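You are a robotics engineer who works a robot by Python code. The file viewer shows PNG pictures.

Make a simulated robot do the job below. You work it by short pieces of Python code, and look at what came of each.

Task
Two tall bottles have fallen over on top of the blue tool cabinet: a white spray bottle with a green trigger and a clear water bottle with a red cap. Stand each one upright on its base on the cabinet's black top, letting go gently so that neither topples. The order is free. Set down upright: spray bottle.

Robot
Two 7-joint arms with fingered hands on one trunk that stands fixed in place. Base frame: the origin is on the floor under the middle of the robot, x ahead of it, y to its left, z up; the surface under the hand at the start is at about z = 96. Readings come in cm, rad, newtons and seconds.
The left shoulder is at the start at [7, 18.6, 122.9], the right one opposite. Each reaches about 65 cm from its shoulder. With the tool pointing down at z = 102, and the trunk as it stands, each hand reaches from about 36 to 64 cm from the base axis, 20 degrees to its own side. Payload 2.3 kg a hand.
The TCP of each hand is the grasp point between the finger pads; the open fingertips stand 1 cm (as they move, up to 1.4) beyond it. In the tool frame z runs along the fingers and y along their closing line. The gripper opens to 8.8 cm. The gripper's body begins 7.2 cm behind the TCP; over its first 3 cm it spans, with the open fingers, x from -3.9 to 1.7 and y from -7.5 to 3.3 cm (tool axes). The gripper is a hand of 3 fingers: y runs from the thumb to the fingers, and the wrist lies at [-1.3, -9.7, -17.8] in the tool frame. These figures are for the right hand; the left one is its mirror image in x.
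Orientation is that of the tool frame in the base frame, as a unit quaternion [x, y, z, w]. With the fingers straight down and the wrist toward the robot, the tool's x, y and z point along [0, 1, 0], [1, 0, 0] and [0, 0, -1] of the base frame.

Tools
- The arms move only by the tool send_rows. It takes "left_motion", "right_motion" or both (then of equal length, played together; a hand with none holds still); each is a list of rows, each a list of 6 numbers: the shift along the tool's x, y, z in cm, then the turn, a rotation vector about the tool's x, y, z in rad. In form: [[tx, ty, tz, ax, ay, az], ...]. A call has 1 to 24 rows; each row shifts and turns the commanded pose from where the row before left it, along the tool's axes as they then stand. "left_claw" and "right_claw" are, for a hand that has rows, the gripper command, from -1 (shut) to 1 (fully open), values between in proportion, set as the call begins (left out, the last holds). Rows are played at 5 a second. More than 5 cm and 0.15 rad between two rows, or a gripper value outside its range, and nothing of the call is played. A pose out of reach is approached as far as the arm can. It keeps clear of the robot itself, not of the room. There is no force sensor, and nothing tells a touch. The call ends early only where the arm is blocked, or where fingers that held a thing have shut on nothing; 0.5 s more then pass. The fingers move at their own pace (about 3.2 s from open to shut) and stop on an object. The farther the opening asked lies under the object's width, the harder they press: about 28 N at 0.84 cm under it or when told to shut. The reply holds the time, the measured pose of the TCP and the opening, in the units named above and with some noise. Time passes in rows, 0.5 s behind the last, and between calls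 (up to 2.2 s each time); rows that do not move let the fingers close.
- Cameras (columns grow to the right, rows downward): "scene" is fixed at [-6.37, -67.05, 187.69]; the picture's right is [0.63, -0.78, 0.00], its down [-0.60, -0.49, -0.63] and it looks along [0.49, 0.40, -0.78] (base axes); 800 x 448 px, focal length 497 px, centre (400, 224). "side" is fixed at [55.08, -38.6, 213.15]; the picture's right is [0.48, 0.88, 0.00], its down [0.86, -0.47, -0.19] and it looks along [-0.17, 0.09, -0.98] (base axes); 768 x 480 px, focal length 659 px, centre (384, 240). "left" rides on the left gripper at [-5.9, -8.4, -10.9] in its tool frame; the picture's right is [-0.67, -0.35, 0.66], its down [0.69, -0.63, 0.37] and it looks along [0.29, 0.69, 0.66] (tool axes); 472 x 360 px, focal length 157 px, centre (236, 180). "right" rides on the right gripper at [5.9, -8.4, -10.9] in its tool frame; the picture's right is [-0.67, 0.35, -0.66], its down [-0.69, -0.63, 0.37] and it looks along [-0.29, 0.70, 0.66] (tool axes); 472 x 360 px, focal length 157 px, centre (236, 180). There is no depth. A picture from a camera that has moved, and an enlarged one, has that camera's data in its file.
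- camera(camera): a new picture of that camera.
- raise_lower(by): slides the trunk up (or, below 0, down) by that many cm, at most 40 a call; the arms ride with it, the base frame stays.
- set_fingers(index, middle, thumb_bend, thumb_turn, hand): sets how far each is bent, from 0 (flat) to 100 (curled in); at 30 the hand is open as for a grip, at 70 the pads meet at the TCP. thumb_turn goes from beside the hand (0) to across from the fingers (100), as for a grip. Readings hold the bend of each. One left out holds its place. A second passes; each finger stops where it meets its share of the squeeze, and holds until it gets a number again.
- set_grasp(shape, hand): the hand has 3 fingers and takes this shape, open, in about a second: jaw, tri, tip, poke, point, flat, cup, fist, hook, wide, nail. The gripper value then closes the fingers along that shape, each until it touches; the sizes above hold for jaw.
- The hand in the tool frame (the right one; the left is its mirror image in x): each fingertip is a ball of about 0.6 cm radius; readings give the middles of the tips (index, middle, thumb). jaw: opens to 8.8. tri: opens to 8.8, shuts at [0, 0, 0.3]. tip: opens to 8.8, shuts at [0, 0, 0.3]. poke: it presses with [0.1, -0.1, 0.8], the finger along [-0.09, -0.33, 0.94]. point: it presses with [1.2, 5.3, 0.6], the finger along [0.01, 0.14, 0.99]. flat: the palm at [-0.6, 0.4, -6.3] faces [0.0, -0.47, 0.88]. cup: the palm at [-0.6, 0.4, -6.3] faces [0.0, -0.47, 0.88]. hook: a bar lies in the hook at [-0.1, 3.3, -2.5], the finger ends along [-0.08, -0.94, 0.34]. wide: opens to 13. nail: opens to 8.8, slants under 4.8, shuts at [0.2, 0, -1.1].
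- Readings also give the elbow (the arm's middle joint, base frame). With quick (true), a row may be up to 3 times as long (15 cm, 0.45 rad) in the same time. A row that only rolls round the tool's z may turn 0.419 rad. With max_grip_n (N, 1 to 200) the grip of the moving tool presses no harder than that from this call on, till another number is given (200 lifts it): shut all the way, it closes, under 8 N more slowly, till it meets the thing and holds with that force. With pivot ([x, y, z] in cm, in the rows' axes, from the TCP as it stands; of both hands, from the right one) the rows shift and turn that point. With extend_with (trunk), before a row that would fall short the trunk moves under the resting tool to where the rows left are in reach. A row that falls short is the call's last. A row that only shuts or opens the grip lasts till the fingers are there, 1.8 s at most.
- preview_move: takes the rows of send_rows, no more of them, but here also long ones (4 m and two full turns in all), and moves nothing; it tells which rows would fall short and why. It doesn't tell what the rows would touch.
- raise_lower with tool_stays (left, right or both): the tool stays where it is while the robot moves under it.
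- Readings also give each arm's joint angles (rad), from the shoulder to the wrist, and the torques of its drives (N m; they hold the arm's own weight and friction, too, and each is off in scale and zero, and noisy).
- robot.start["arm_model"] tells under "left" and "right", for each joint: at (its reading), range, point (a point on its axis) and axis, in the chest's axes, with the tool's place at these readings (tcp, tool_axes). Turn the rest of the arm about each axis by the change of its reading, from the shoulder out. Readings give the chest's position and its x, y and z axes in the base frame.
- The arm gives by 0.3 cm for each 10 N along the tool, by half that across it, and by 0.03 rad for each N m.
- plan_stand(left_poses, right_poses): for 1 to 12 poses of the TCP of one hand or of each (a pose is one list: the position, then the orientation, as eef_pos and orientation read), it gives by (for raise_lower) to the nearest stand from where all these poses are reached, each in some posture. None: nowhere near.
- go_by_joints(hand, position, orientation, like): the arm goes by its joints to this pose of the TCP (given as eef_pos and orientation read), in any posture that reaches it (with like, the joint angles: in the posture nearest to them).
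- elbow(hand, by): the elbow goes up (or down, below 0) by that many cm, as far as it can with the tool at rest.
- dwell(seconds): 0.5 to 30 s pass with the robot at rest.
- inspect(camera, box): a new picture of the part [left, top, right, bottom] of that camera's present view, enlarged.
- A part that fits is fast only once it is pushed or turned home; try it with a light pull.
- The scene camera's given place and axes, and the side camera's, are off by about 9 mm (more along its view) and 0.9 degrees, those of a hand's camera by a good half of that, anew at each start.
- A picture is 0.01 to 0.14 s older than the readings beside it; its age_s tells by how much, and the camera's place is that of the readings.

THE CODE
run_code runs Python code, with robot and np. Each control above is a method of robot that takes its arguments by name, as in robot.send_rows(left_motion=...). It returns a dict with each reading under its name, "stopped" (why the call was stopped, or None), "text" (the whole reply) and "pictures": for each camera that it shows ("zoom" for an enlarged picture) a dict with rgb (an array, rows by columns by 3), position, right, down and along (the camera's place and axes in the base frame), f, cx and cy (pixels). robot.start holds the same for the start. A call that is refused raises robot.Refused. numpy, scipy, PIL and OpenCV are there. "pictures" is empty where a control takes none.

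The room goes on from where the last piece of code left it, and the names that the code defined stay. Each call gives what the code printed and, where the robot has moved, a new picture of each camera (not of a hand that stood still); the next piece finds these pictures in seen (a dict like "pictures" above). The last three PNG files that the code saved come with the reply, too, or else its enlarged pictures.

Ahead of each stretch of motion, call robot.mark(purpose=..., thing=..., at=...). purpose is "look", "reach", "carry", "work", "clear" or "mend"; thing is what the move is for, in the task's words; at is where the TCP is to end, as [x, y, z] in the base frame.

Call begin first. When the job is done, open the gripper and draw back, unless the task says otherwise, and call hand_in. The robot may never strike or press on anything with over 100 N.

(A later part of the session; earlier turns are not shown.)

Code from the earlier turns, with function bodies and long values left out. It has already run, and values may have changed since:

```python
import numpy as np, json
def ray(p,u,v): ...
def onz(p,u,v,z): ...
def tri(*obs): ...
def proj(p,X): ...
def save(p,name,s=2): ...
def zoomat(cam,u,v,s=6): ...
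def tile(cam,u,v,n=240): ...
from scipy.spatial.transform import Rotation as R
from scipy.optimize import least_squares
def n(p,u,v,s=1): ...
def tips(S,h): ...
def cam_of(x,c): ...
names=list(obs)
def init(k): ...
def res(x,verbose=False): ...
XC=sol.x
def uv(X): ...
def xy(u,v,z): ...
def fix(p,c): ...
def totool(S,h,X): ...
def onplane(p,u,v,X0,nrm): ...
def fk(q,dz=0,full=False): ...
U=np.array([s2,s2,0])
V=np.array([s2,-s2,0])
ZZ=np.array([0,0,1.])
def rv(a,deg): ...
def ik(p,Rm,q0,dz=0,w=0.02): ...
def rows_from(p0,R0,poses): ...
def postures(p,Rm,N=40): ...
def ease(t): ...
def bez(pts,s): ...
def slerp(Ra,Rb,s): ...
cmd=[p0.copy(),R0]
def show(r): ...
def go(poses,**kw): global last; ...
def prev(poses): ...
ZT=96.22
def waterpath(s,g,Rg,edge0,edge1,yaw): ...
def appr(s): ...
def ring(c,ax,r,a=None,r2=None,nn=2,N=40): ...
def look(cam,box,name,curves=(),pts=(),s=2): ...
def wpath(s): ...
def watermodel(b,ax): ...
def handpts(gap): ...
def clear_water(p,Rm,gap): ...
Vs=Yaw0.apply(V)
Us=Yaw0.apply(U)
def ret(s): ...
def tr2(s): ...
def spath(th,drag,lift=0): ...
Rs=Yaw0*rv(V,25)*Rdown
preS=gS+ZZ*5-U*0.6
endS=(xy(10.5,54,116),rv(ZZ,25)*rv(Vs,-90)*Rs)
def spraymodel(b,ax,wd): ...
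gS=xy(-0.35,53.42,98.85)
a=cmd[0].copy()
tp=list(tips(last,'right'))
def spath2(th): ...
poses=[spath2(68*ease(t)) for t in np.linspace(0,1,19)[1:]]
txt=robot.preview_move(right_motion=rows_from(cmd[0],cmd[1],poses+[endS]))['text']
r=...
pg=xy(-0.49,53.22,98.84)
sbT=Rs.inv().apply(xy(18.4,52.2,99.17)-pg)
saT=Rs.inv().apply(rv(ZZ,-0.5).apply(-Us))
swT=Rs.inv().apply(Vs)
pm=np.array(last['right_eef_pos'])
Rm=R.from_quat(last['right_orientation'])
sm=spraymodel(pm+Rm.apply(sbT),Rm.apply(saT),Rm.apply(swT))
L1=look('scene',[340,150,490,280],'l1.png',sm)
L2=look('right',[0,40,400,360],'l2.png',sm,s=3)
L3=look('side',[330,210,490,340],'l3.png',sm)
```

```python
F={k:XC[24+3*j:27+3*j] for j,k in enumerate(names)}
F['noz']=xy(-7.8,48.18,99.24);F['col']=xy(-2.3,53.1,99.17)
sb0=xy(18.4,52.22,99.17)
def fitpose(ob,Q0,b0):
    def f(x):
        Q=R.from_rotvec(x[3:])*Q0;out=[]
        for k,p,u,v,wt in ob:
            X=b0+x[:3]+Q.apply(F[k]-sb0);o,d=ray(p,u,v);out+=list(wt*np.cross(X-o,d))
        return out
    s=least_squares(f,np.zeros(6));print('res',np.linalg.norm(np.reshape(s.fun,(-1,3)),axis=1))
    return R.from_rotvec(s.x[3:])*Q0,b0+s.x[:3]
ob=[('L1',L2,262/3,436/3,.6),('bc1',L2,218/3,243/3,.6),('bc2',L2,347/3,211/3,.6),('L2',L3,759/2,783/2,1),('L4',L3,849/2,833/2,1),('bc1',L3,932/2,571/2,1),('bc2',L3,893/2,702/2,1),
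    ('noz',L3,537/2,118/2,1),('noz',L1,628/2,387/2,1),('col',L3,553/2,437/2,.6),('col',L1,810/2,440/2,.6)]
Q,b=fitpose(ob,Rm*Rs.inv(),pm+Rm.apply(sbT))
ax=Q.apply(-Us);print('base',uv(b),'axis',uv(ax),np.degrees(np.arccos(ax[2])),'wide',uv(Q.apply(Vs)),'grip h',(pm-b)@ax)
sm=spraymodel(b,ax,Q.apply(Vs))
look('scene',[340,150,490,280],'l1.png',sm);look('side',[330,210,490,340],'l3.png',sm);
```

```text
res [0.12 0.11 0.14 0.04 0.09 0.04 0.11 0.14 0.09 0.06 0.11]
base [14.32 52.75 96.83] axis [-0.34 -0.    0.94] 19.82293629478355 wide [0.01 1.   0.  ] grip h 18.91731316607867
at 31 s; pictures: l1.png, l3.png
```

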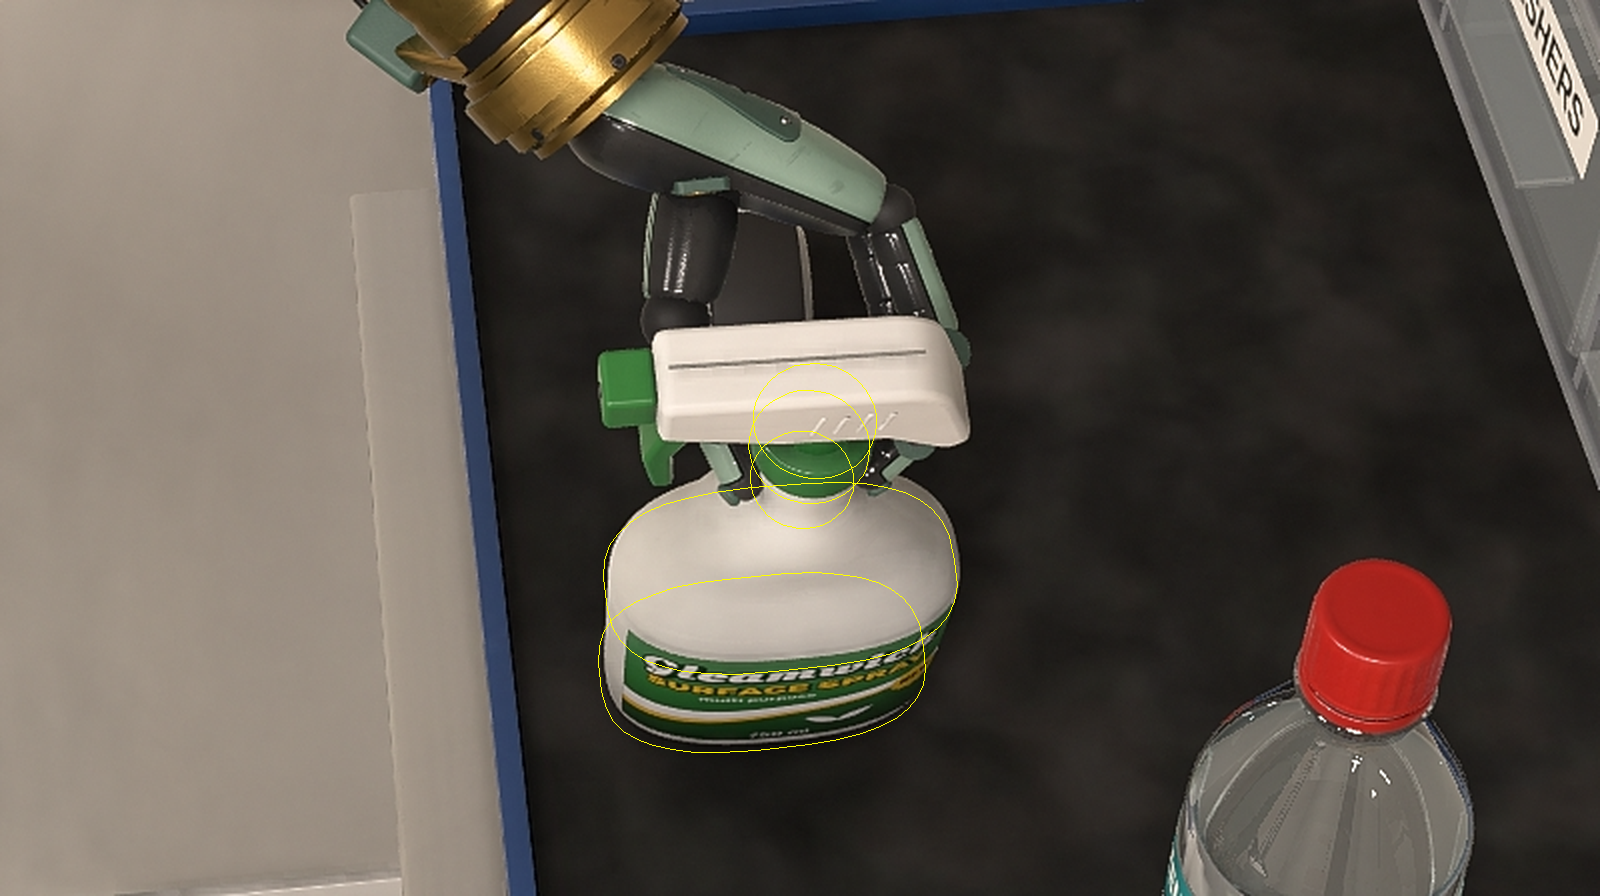

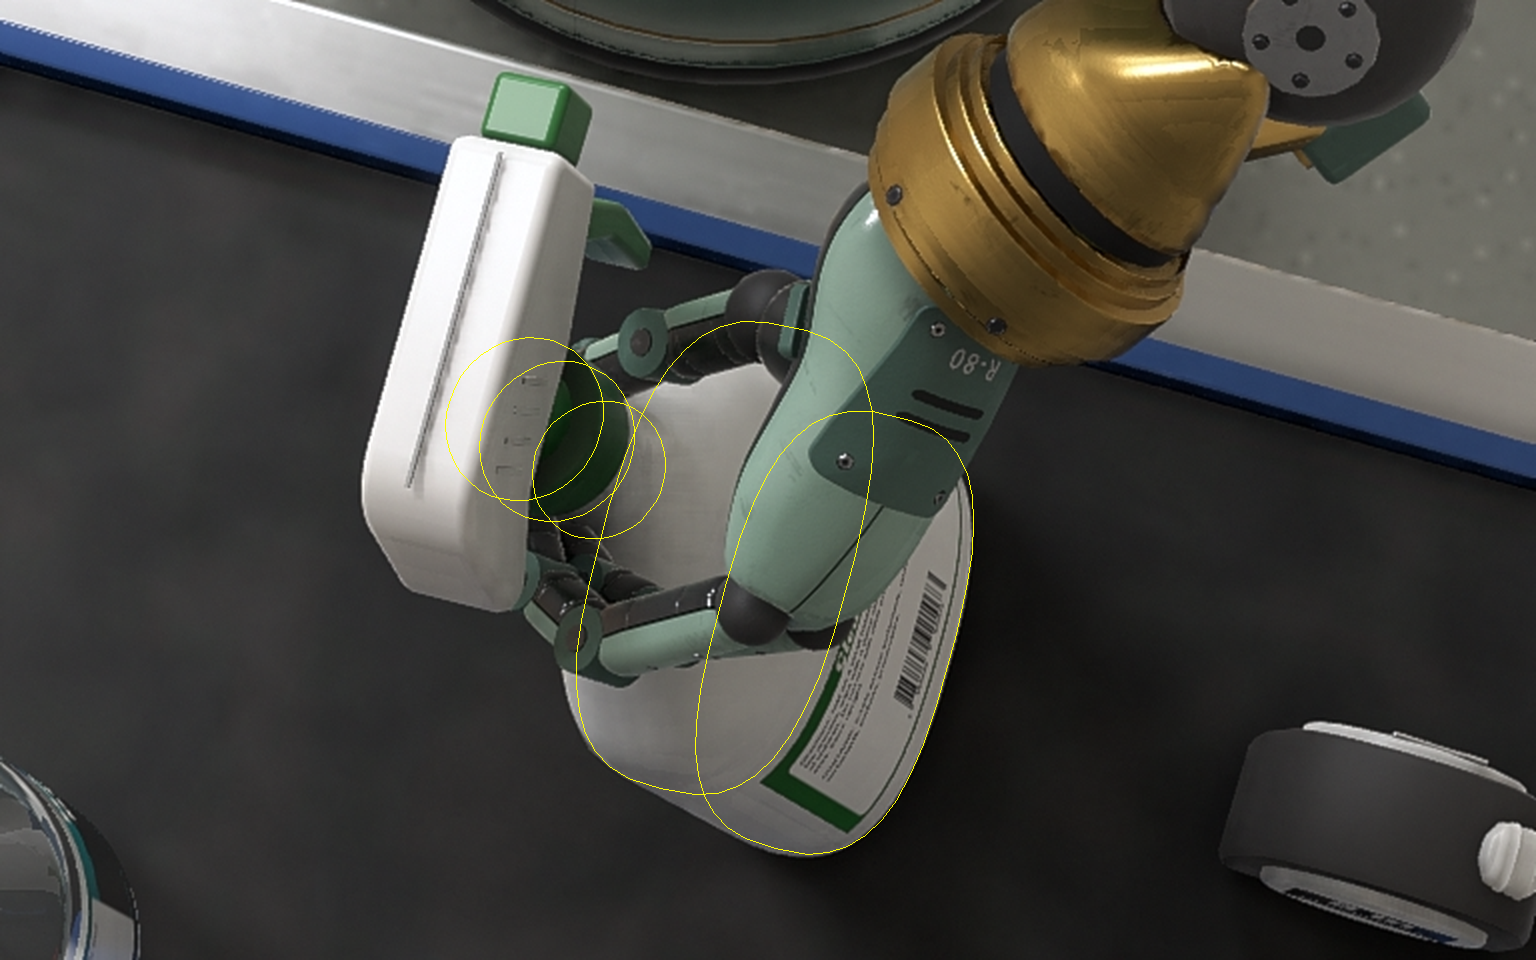

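```python
a,Ra=cmd[0].copy(),cmd[1]
w=np.cross(ax,ZZ);w=w/np.linalg.norm(w)*np.radians(18)
end=xy(10.3,55,115.9)
def fin(s): return bez([a,a+U*1.3+ZZ*1.3,end+ZZ*0.2-V*0.7,end],s),rv(ZZ,20*s**2)*R.from_rotvec(w*s)*Ra
poses=[fin(ease(t)) for t in np.linspace(0,1,11)[1:]]
Re=poses[-1][1]
ext=[(end-ZZ*.9,Re),(end-ZZ*.9-7*Re.apply([0,0,1]),Re)]
txt=robot.preview_move(right_motion=rows_from(cmd[0],cmd[1],poses+ext))['text'];print(txt)
QT=Rm.inv()*Q;bT=Rm.inv().apply(b-pm)
if txt.startswith('every row'): r=go(poses)
pm=np.array(last['right_eef_pos']);Rm=R.from_quat(last['right_orientation'])
Q=Rm*QT;b=pm+Rm.apply(bT);print(uv(b),np.degrees(uv(Q.apply(-Us))[:2]))
sm=spraymodel(b,Q.apply(-Us),Q.apply(Vs));fp=[b+Q.apply(F[k]-sb0) for k in('L1','L2','L3','L4','bc1','bc2','noz')]
L1=look('scene',[350,160,500,290],'l1.png',sm,fp);L2=look('right',[0,40,400,360],'l2.png',sm,fp,s=3);L3=look('side',[330,220,490,350],'l3.png',sm,fp);
```

```text
every row is in reach
right fingertips at the last pose, as now bent (base frame): [[49.9, -26.7, 118.0], [49.5, -27.2, 119.0], [46.6, -25.3, 118.2]]
stopped None t 33.9 uvz [ 10.12  54.78 115.86] cmd [ 10.3  55.  115.9] rot err deg [ 0.08 -0.19  0.  ]
gap 1.97 bend [61.0, 62.0, 57.0, 100.0] tips [[0.31, 1.63, 0.29], [-0.92, 1.53, 0.3], [-0.01, -1.92, 0.23]]
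q [2.374, -0.243, -0.075, 1.485, -1.168, -1.035, 0.871] tau [8.58, -0.04, -2.13, -3.78, -1.43, -1.13, -0.22] elbow [  7.9   26.45 137.31] chest [0.81, -0.31, 123.01]
[10.43 54.43 96.95] [-1.34  0.41]
at 34 s; pictures: scene, right, side, l1.png, l2.png, l3.png
```

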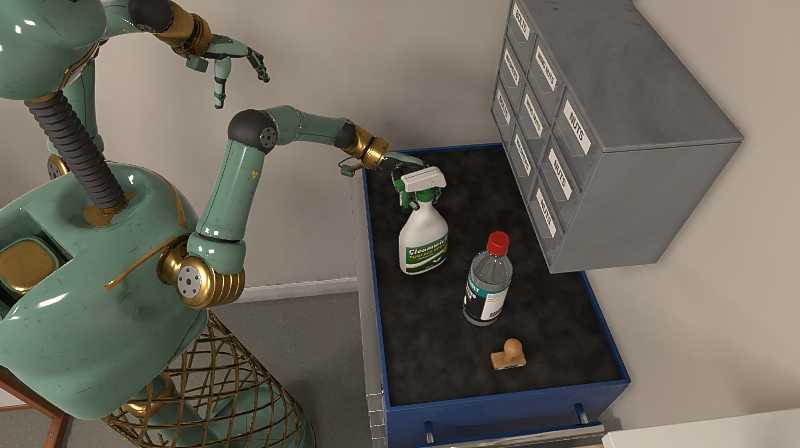

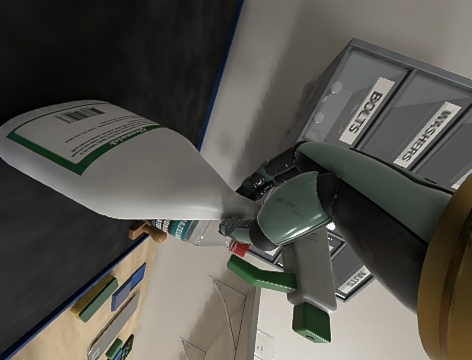

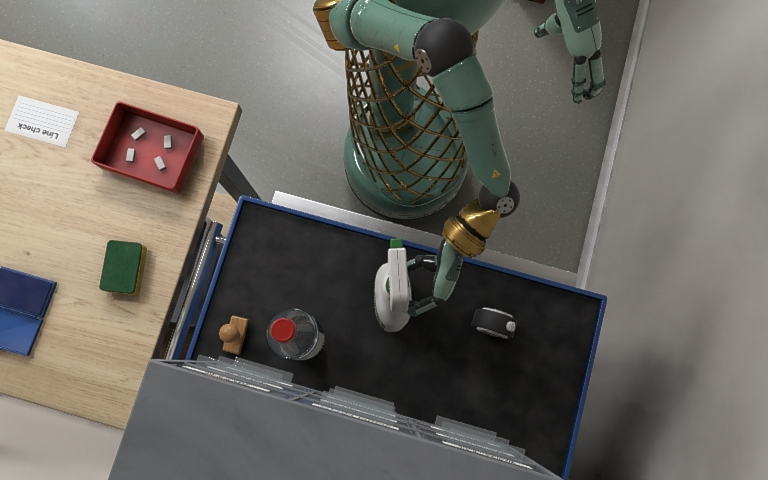

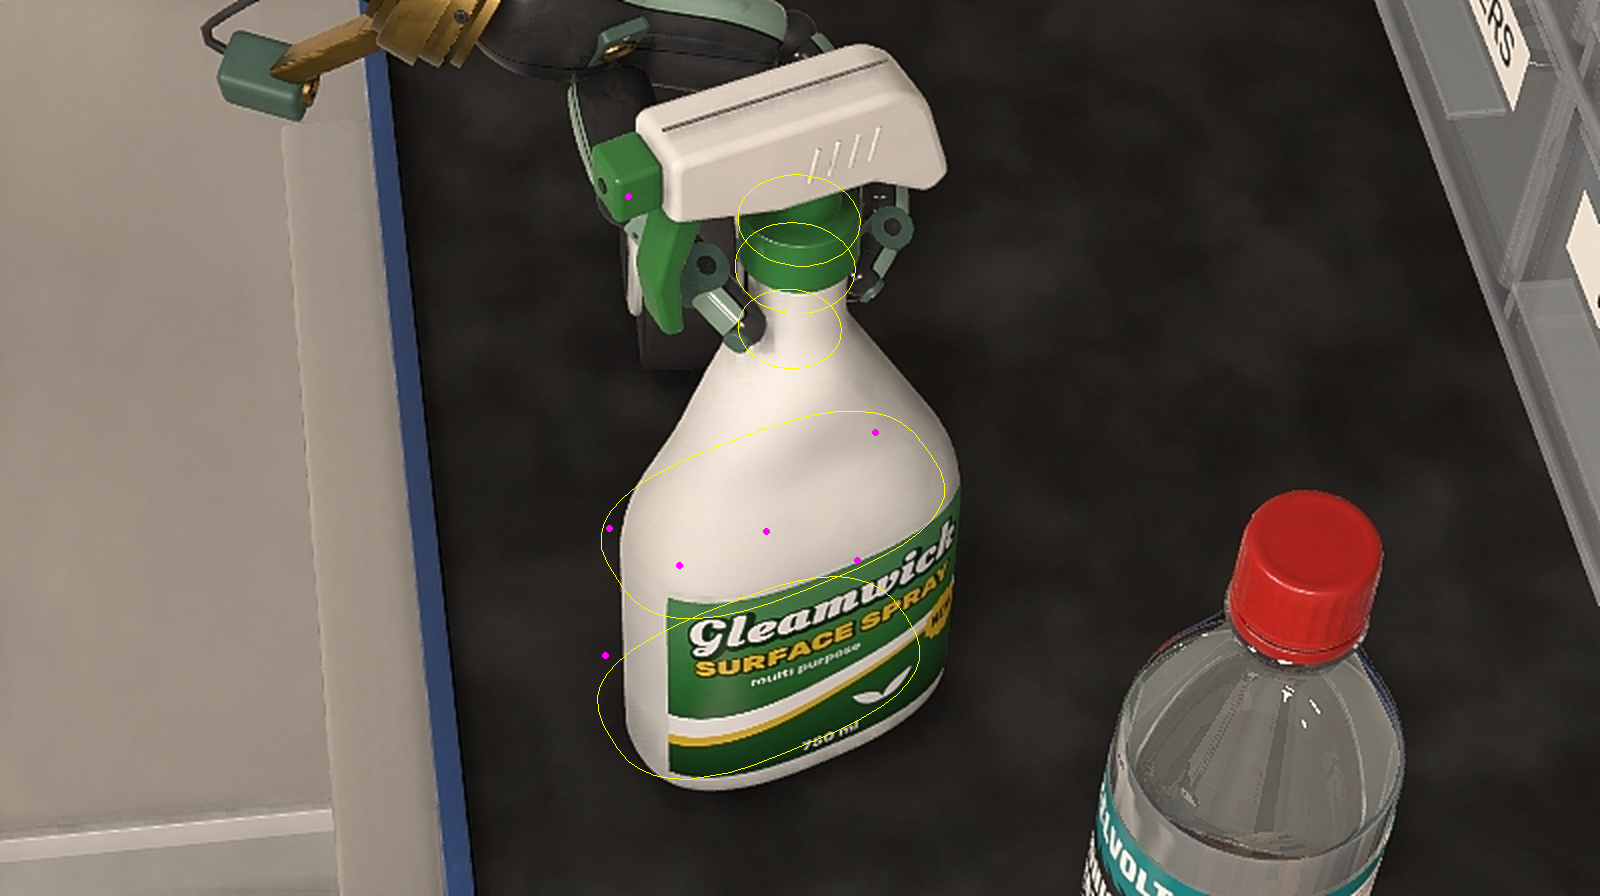

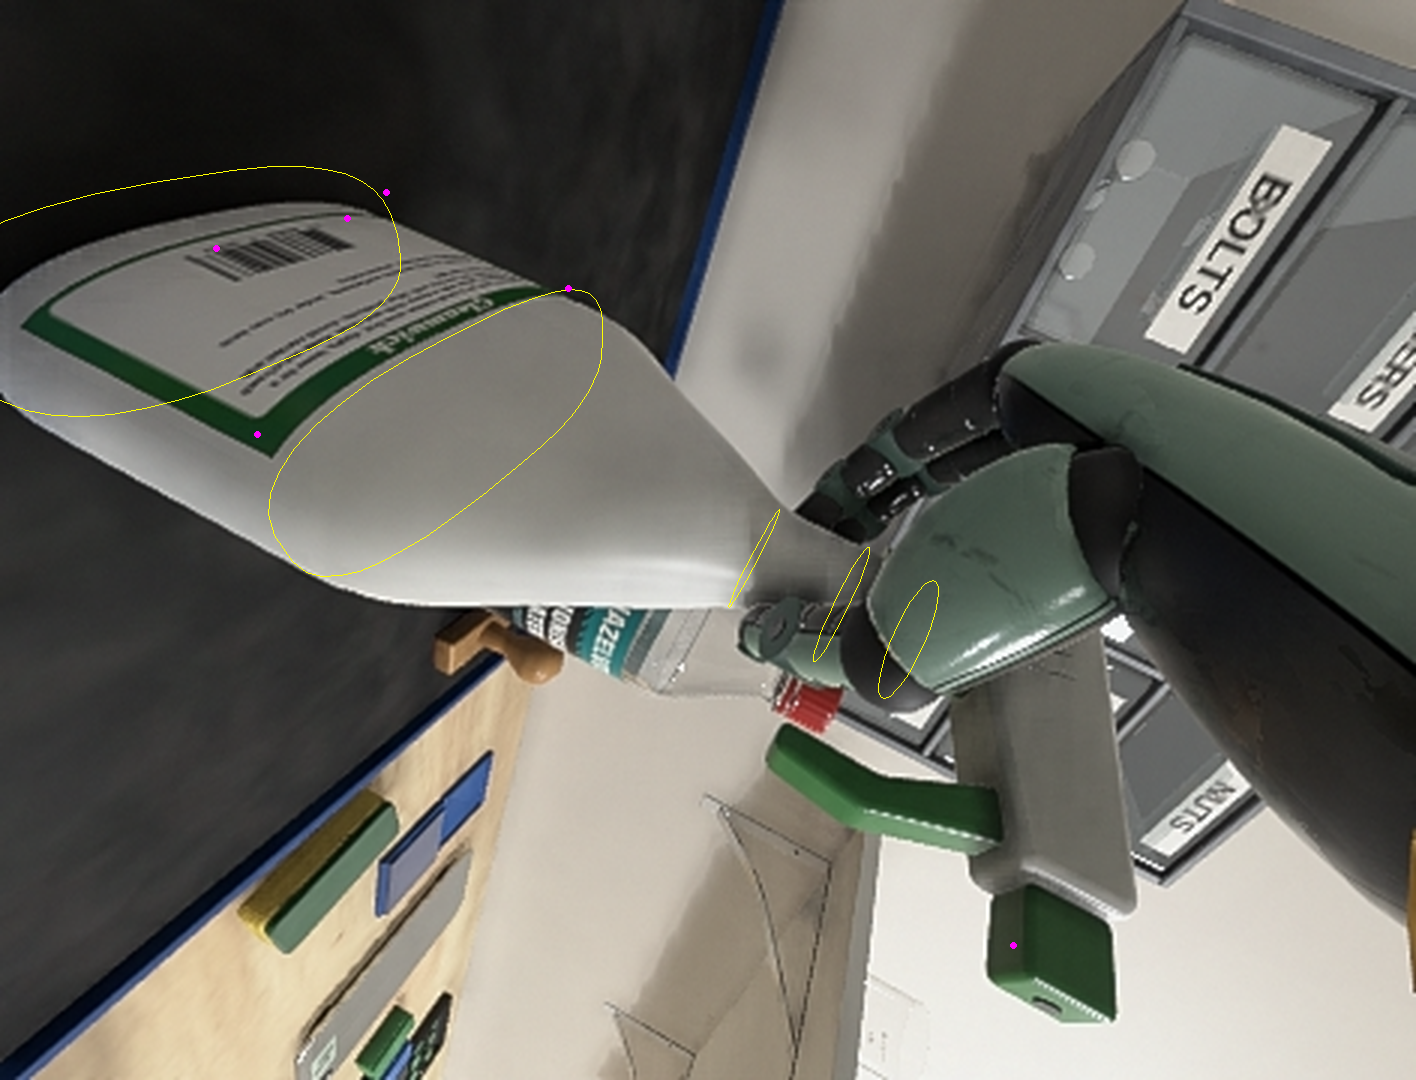

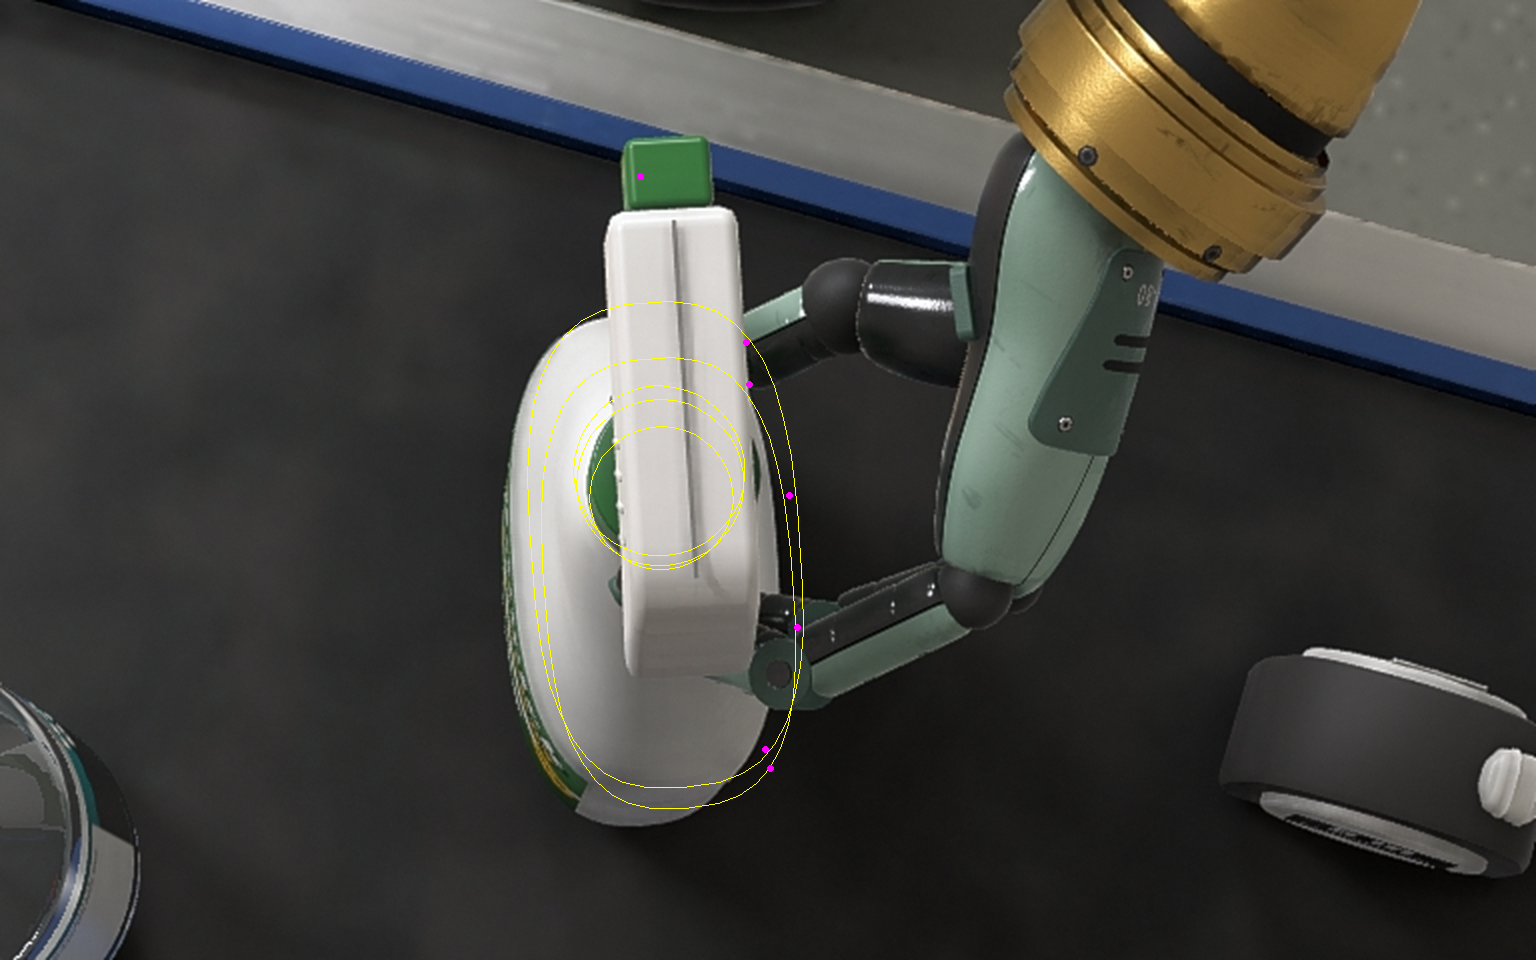

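```python
for k,m in(('L1','F1'),('L3','F3')):
    F[m]=F[k].copy();F[m][2]=F[k][2]-4.2
ob=[('L1',L2,273/3,458/3,.6),('L3',L2,21/3,327/3,.6),('bc1',L2,235/3,281/3,.6),('bc2',L2,356/3,247/3,.6),('noz',L2,1052/3,955/3,.6),
    ('F1',L1,668/2,597/2,.7),('F3',L1,670/2,773/2,.7),
    ('noz',L3,668/2,176/2,1),('noz',L1,632/2,176/2,1),('col',L3,674/2,487/2,1),('col',L1,797/2,247/2,1)]
Q,b=fitpose(ob,Q,b)
ax=Q.apply(-Us);print('base',uv(b),'tilt',np.degrees(uv(ax)[:2]),'wide',uv(Q.apply(Vs)),'grip h',(pm-b)@ax)
sm=spraymodel(b,ax,Q.apply(Vs))
look('scene',[350,160,500,290],'l1.png',sm);look('side',[330,220,490,350],'l3.png',sm);
```

```text
res [0.08 0.17 0.02 0.07 0.1  0.62 0.27 0.1  0.25 0.09 0.05]
base [ 9.73 54.43 97.49] tilt [1.26 0.48] wide [ 0.35  0.94 -0.02] grip h 18.377147690195187
at 34 s; pictures: l1.png, l3.png
```

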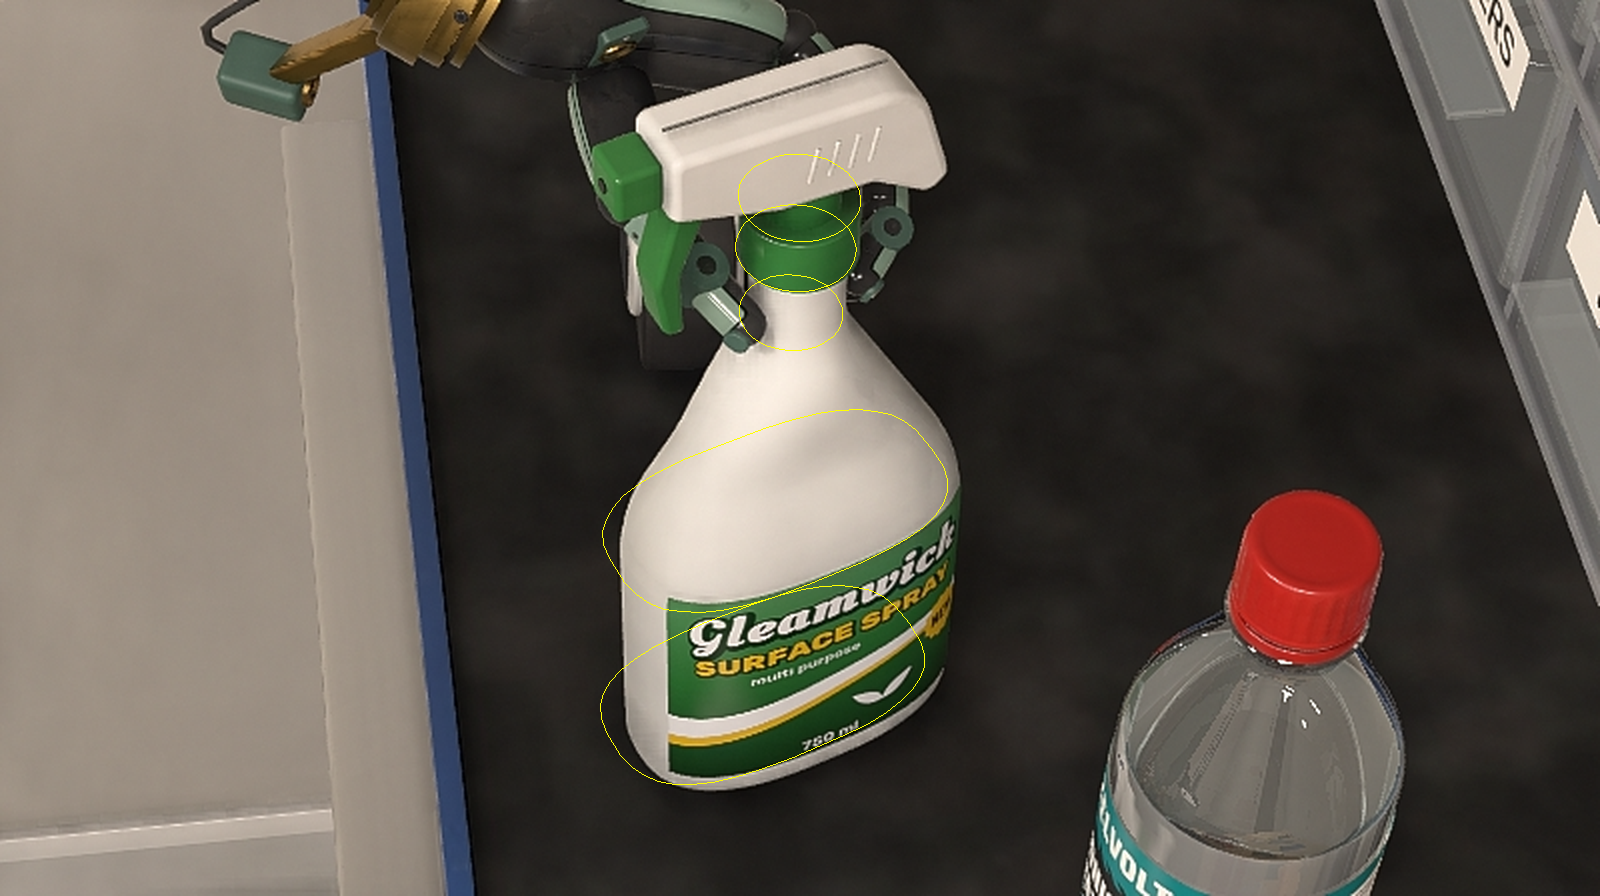

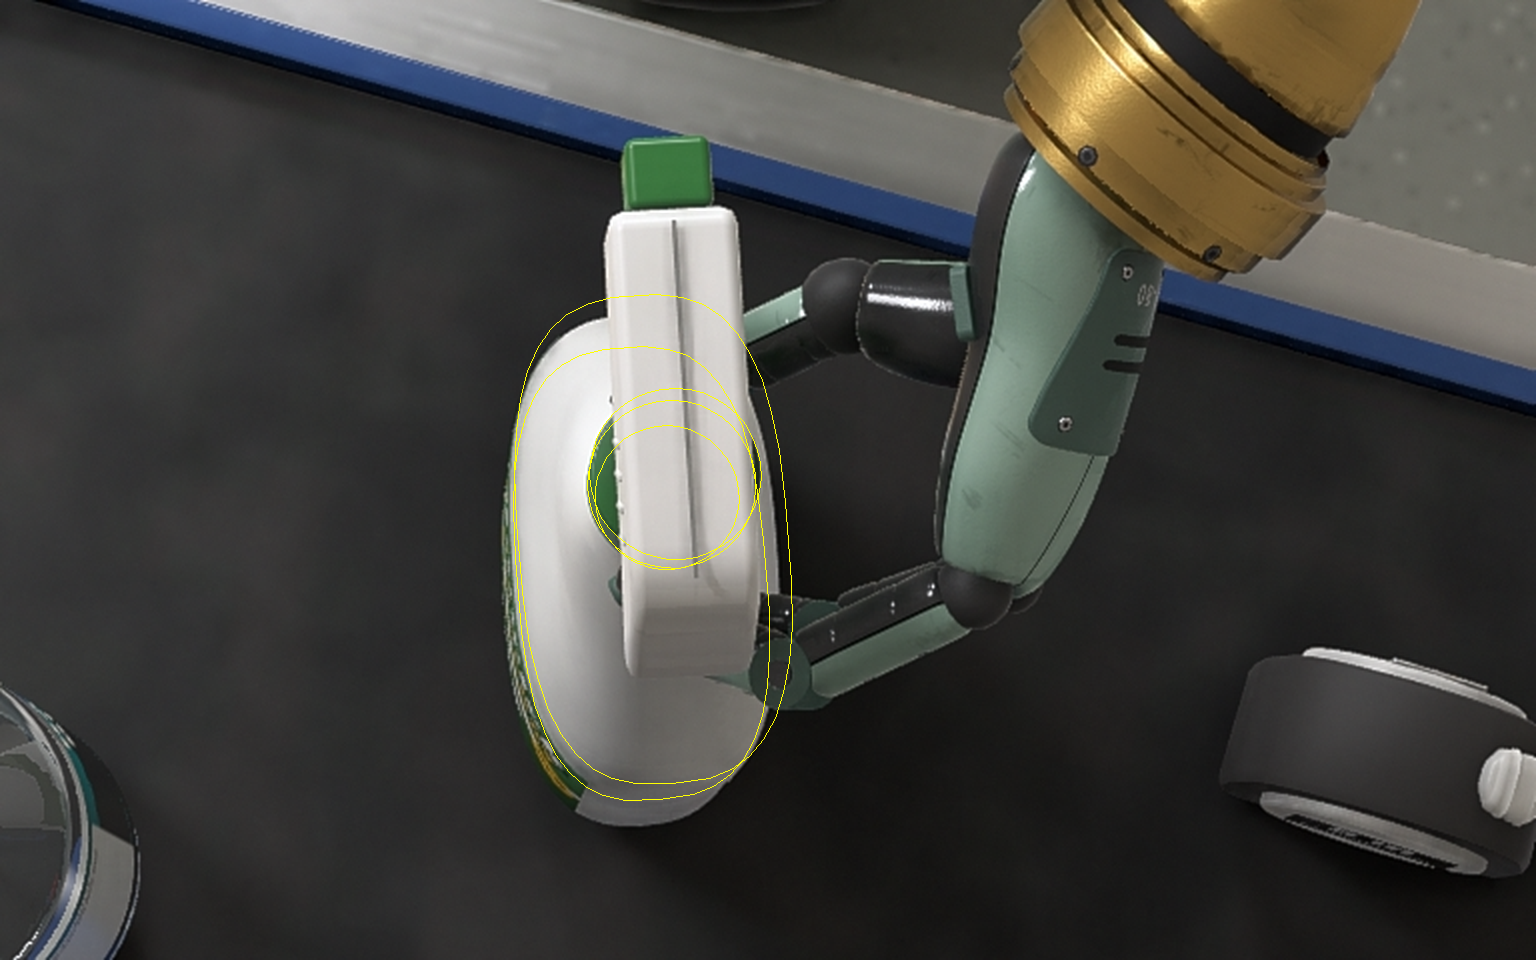

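```python
a,Ra=cmd[0].copy(),cmd[1]
axe=ZZ+np.radians(1.5)*U-np.radians(0.8)*V
w=np.cross(axe,ZZ)
r=go([(a-ZZ*1.05*ease(t),R.from_rotvec(w*ease(min(1,t*1.6)))*Ra) for t in np.linspace(0,1,6)[1:]])
sm=spraymodel(xy(10.1,54.7,ZT),ZZ,Q.apply(Vs))
L1=look('scene',[350,160,500,290],'l1.png',sm);L2=look('right',[0,40,400,360],'l2.png',s=3);L3=look('side',[330,220,490,350],'l3.png',sm);
```

```text
stopped None t 35.3 uvz [ 10.27  54.77 115.16] cmd [ 10.3   55.   114.85] rot err deg [-0.29 -0.14  0.1 ]
gap 1.89 bend [61.0, 61.0, 60.0, 100.0] tips [[0.56, 1.62, 0.28], [-0.79, 1.51, 0.29], [-0.33, -1.91, 0.23]]
q [2.353, -0.232, -0.082, 1.482, -1.168, -1.011, 0.895] tau [5.4, 0.75, -0.51, -2.29, -0.25, -0.15, -0.09] elbow [  7.91  26.86 137.26] chest [0.58, -0.07, 122.93]
at 35 s; pictures: scene, right, side, l1.png, l2.png, l3.png
```

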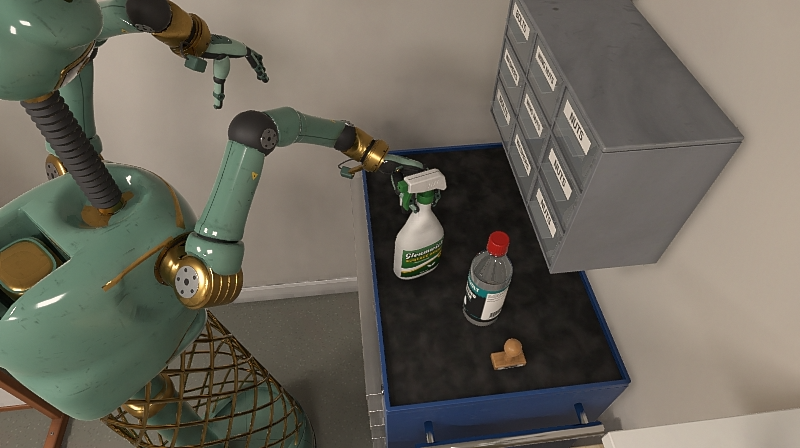

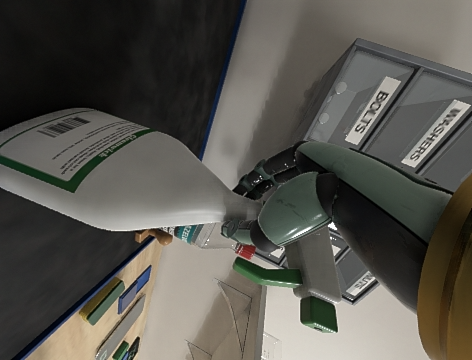

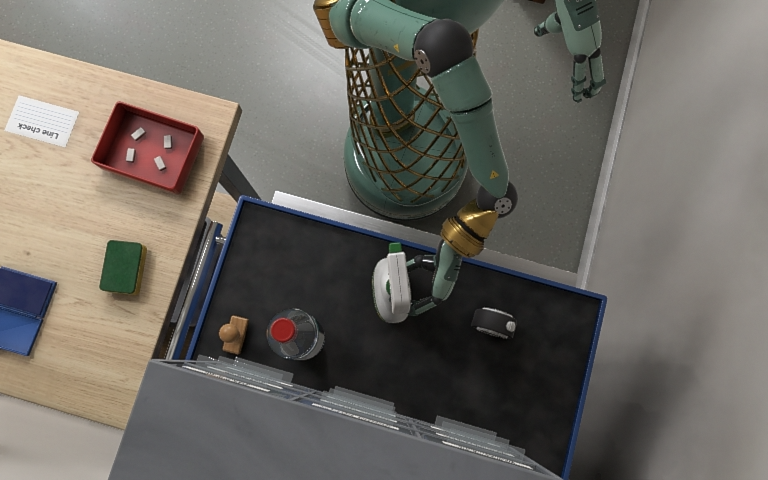

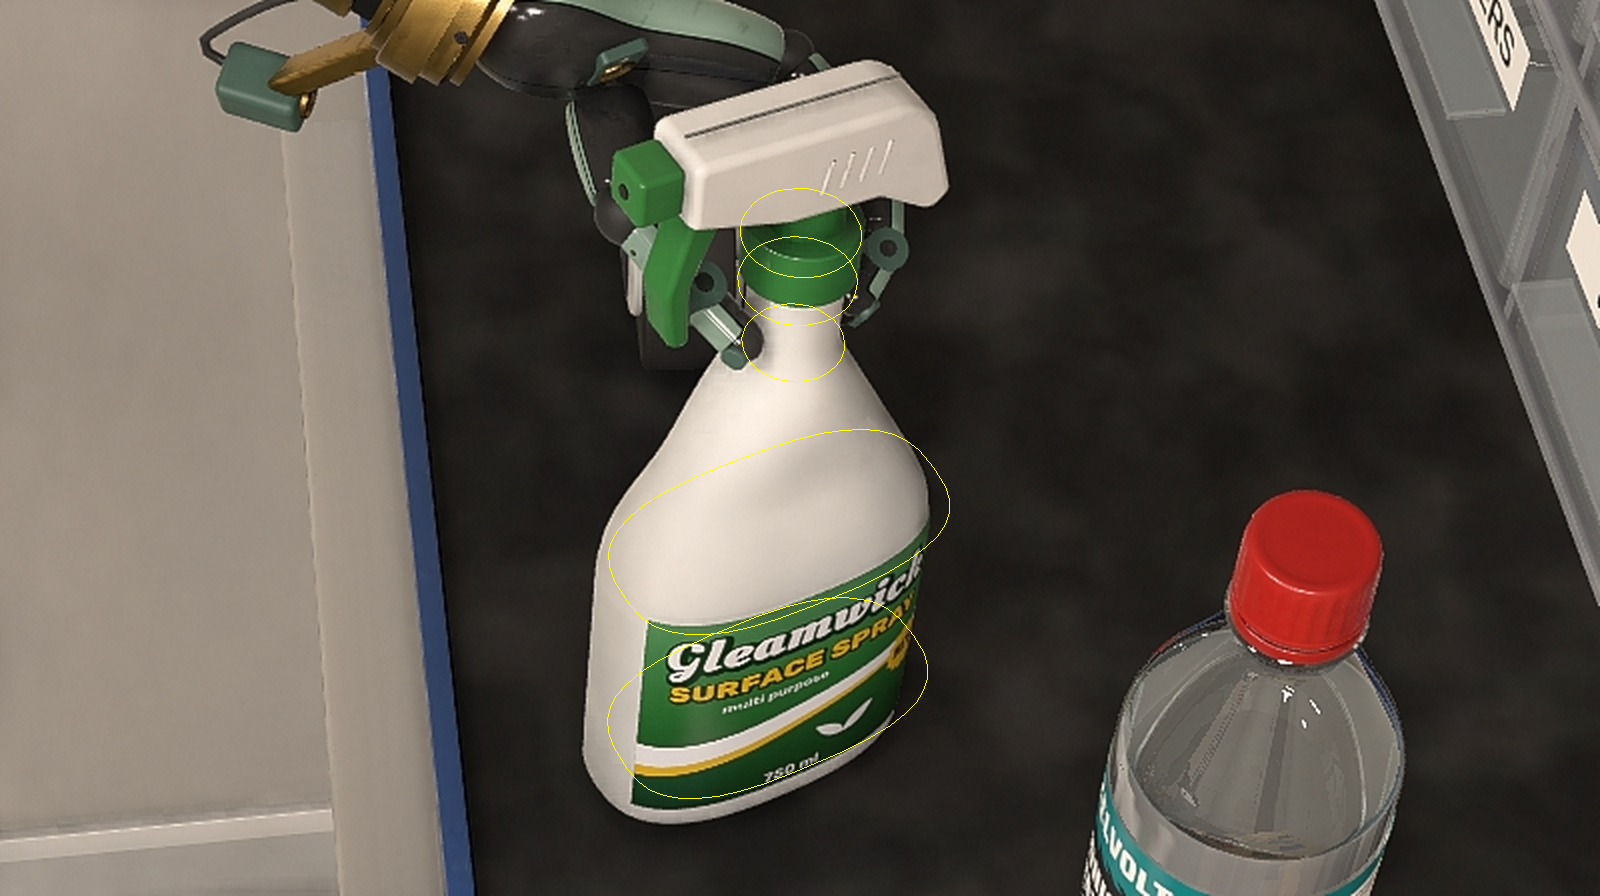

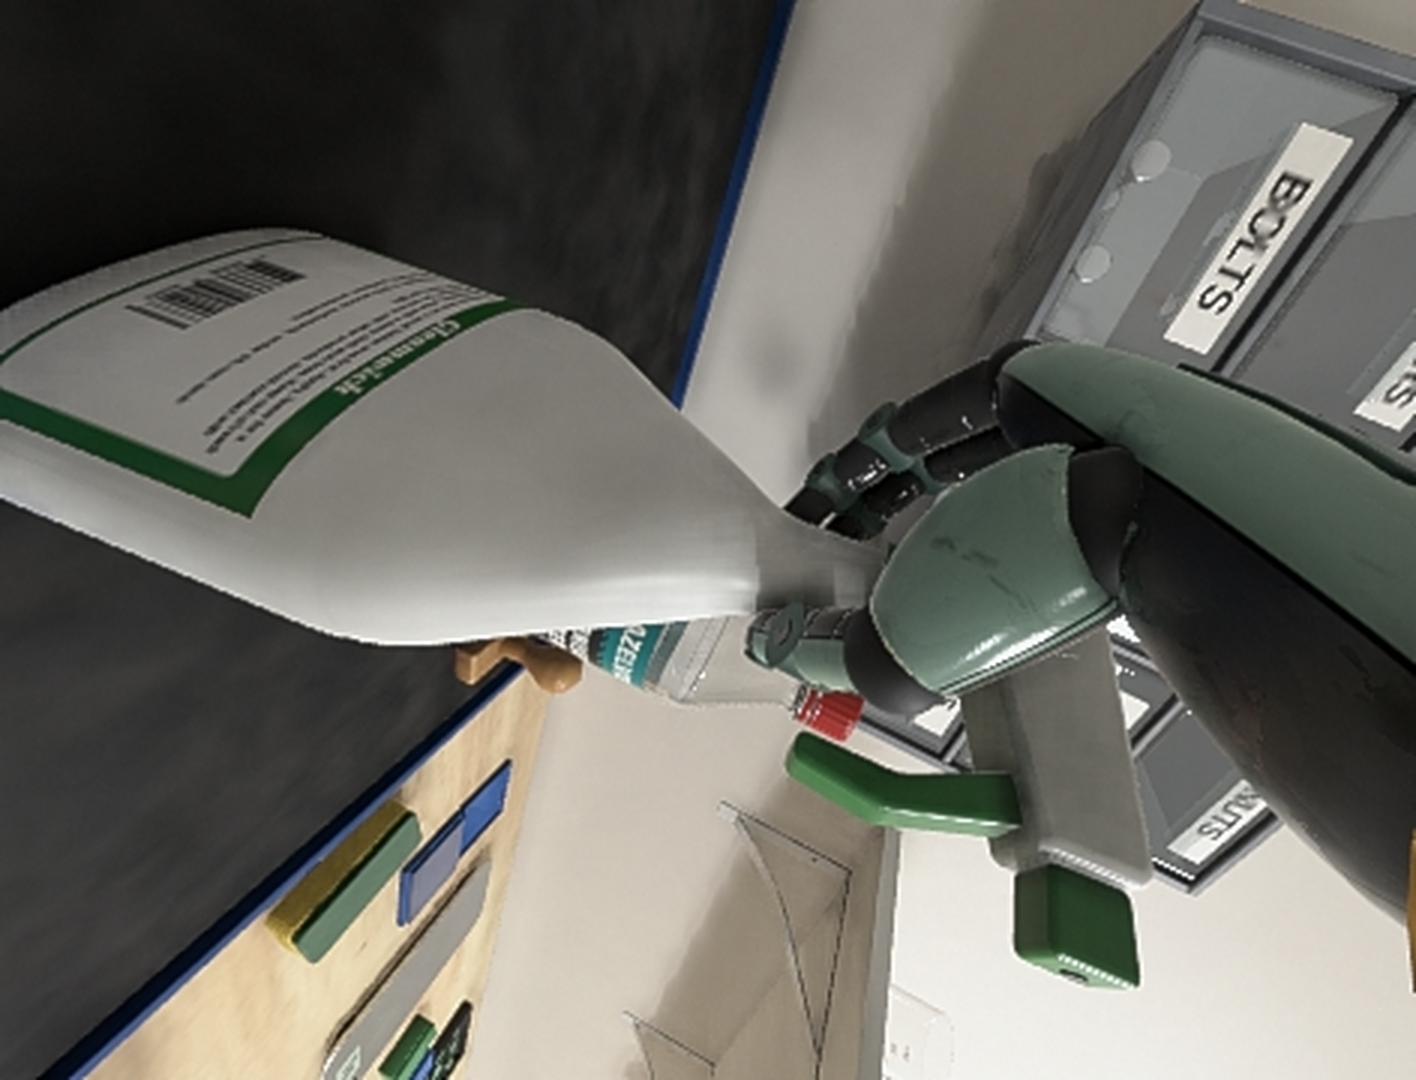

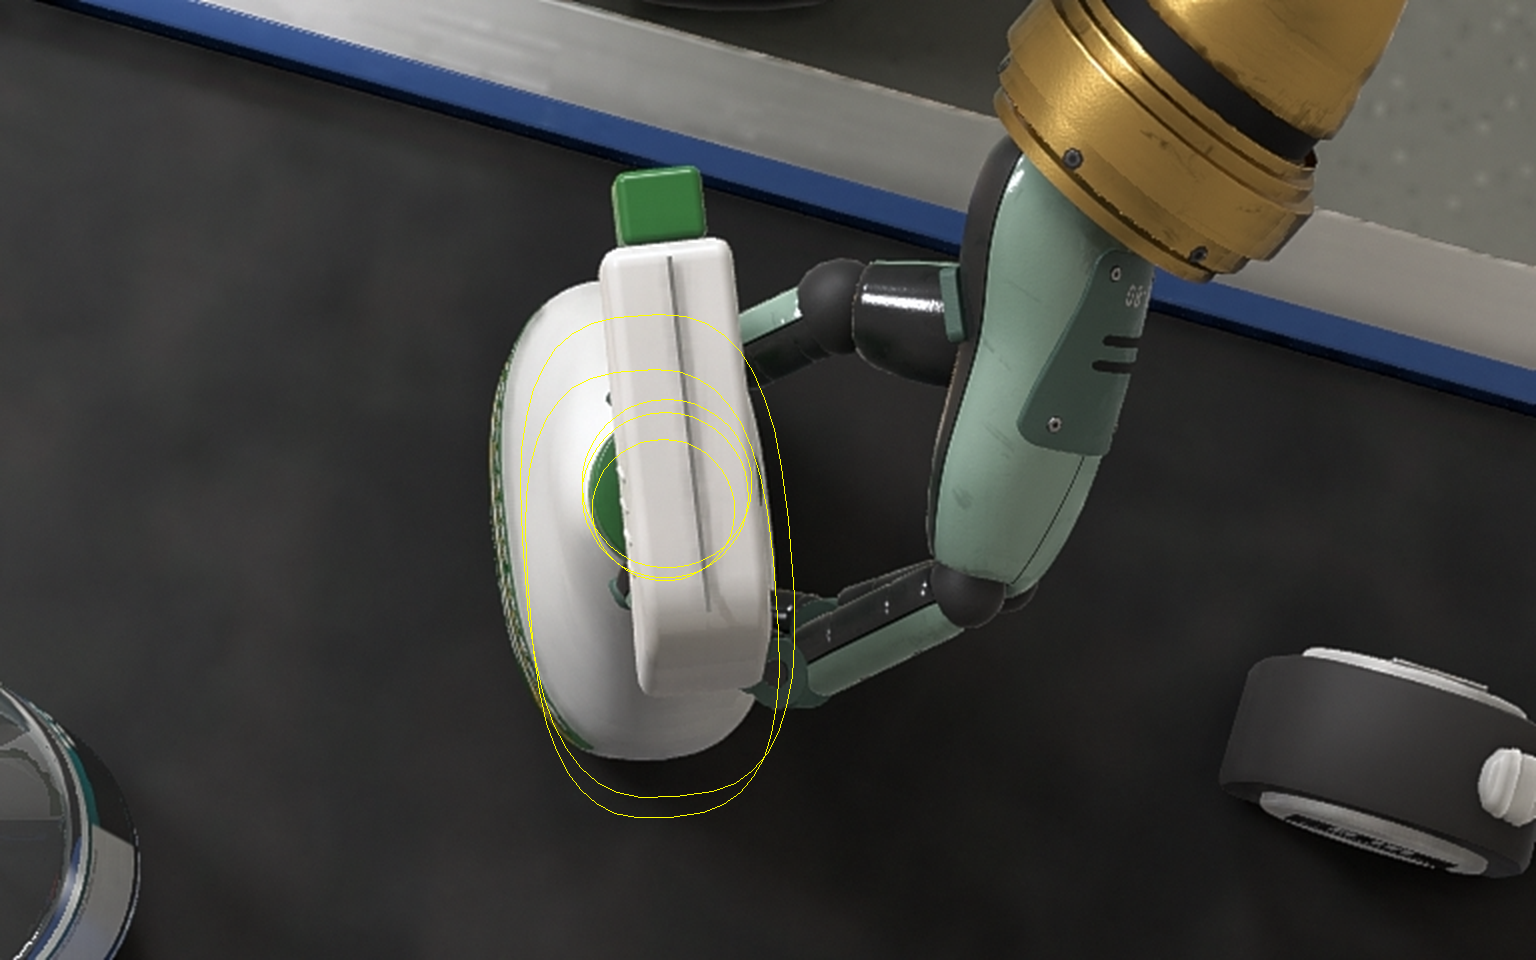

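```python
pm=np.array(last['right_eef_pos']);Rm=R.from_quat(last['right_orientation'])
ob=[('L1',L2,251/3,519/3,.6),('bc1',L2,183/3,329/3,.6),('bc2',L2,306/3,275/3,.6),('noz',L2,1076/3,927/3,.6),
    ('F1',L1,647/2,620/2,.3),('F3',L1,631/2,805/2,.3),
    ('noz',L3,660/2,208/2,1),('noz',L1,650/2,184/2,1),('col',L3,676/2,502/2,1),('col',L1,799/2,262/2,1)]
Q,b=fitpose(ob,Q,b)
ax=Q.apply(-Us);print('base',uv(b),'tilt',np.degrees(uv(ax)[:2]),'wide',uv(Q.apply(Vs)),'grip h',(pm-b)@ax)
sm=spraymodel(b,ax,Q.apply(Vs))
look('scene',[350,160,500,290],'l1.png',sm);look('side',[330,220,490,350],'l3.png',sm);look('left',[290,20,472,190],'l2.png',sm,s=3);
```

```text
res [0.11 0.04 0.1  0.13 0.29 0.12 0.14 0.12 0.19 0.21]
base [ 9.17 52.82 96.61] tilt [3.18 5.01] wide [ 0.4   0.91 -0.1 ] grip h 18.6844180208698
at 35 s; pictures: l1.png, l3.png, l2.png
```

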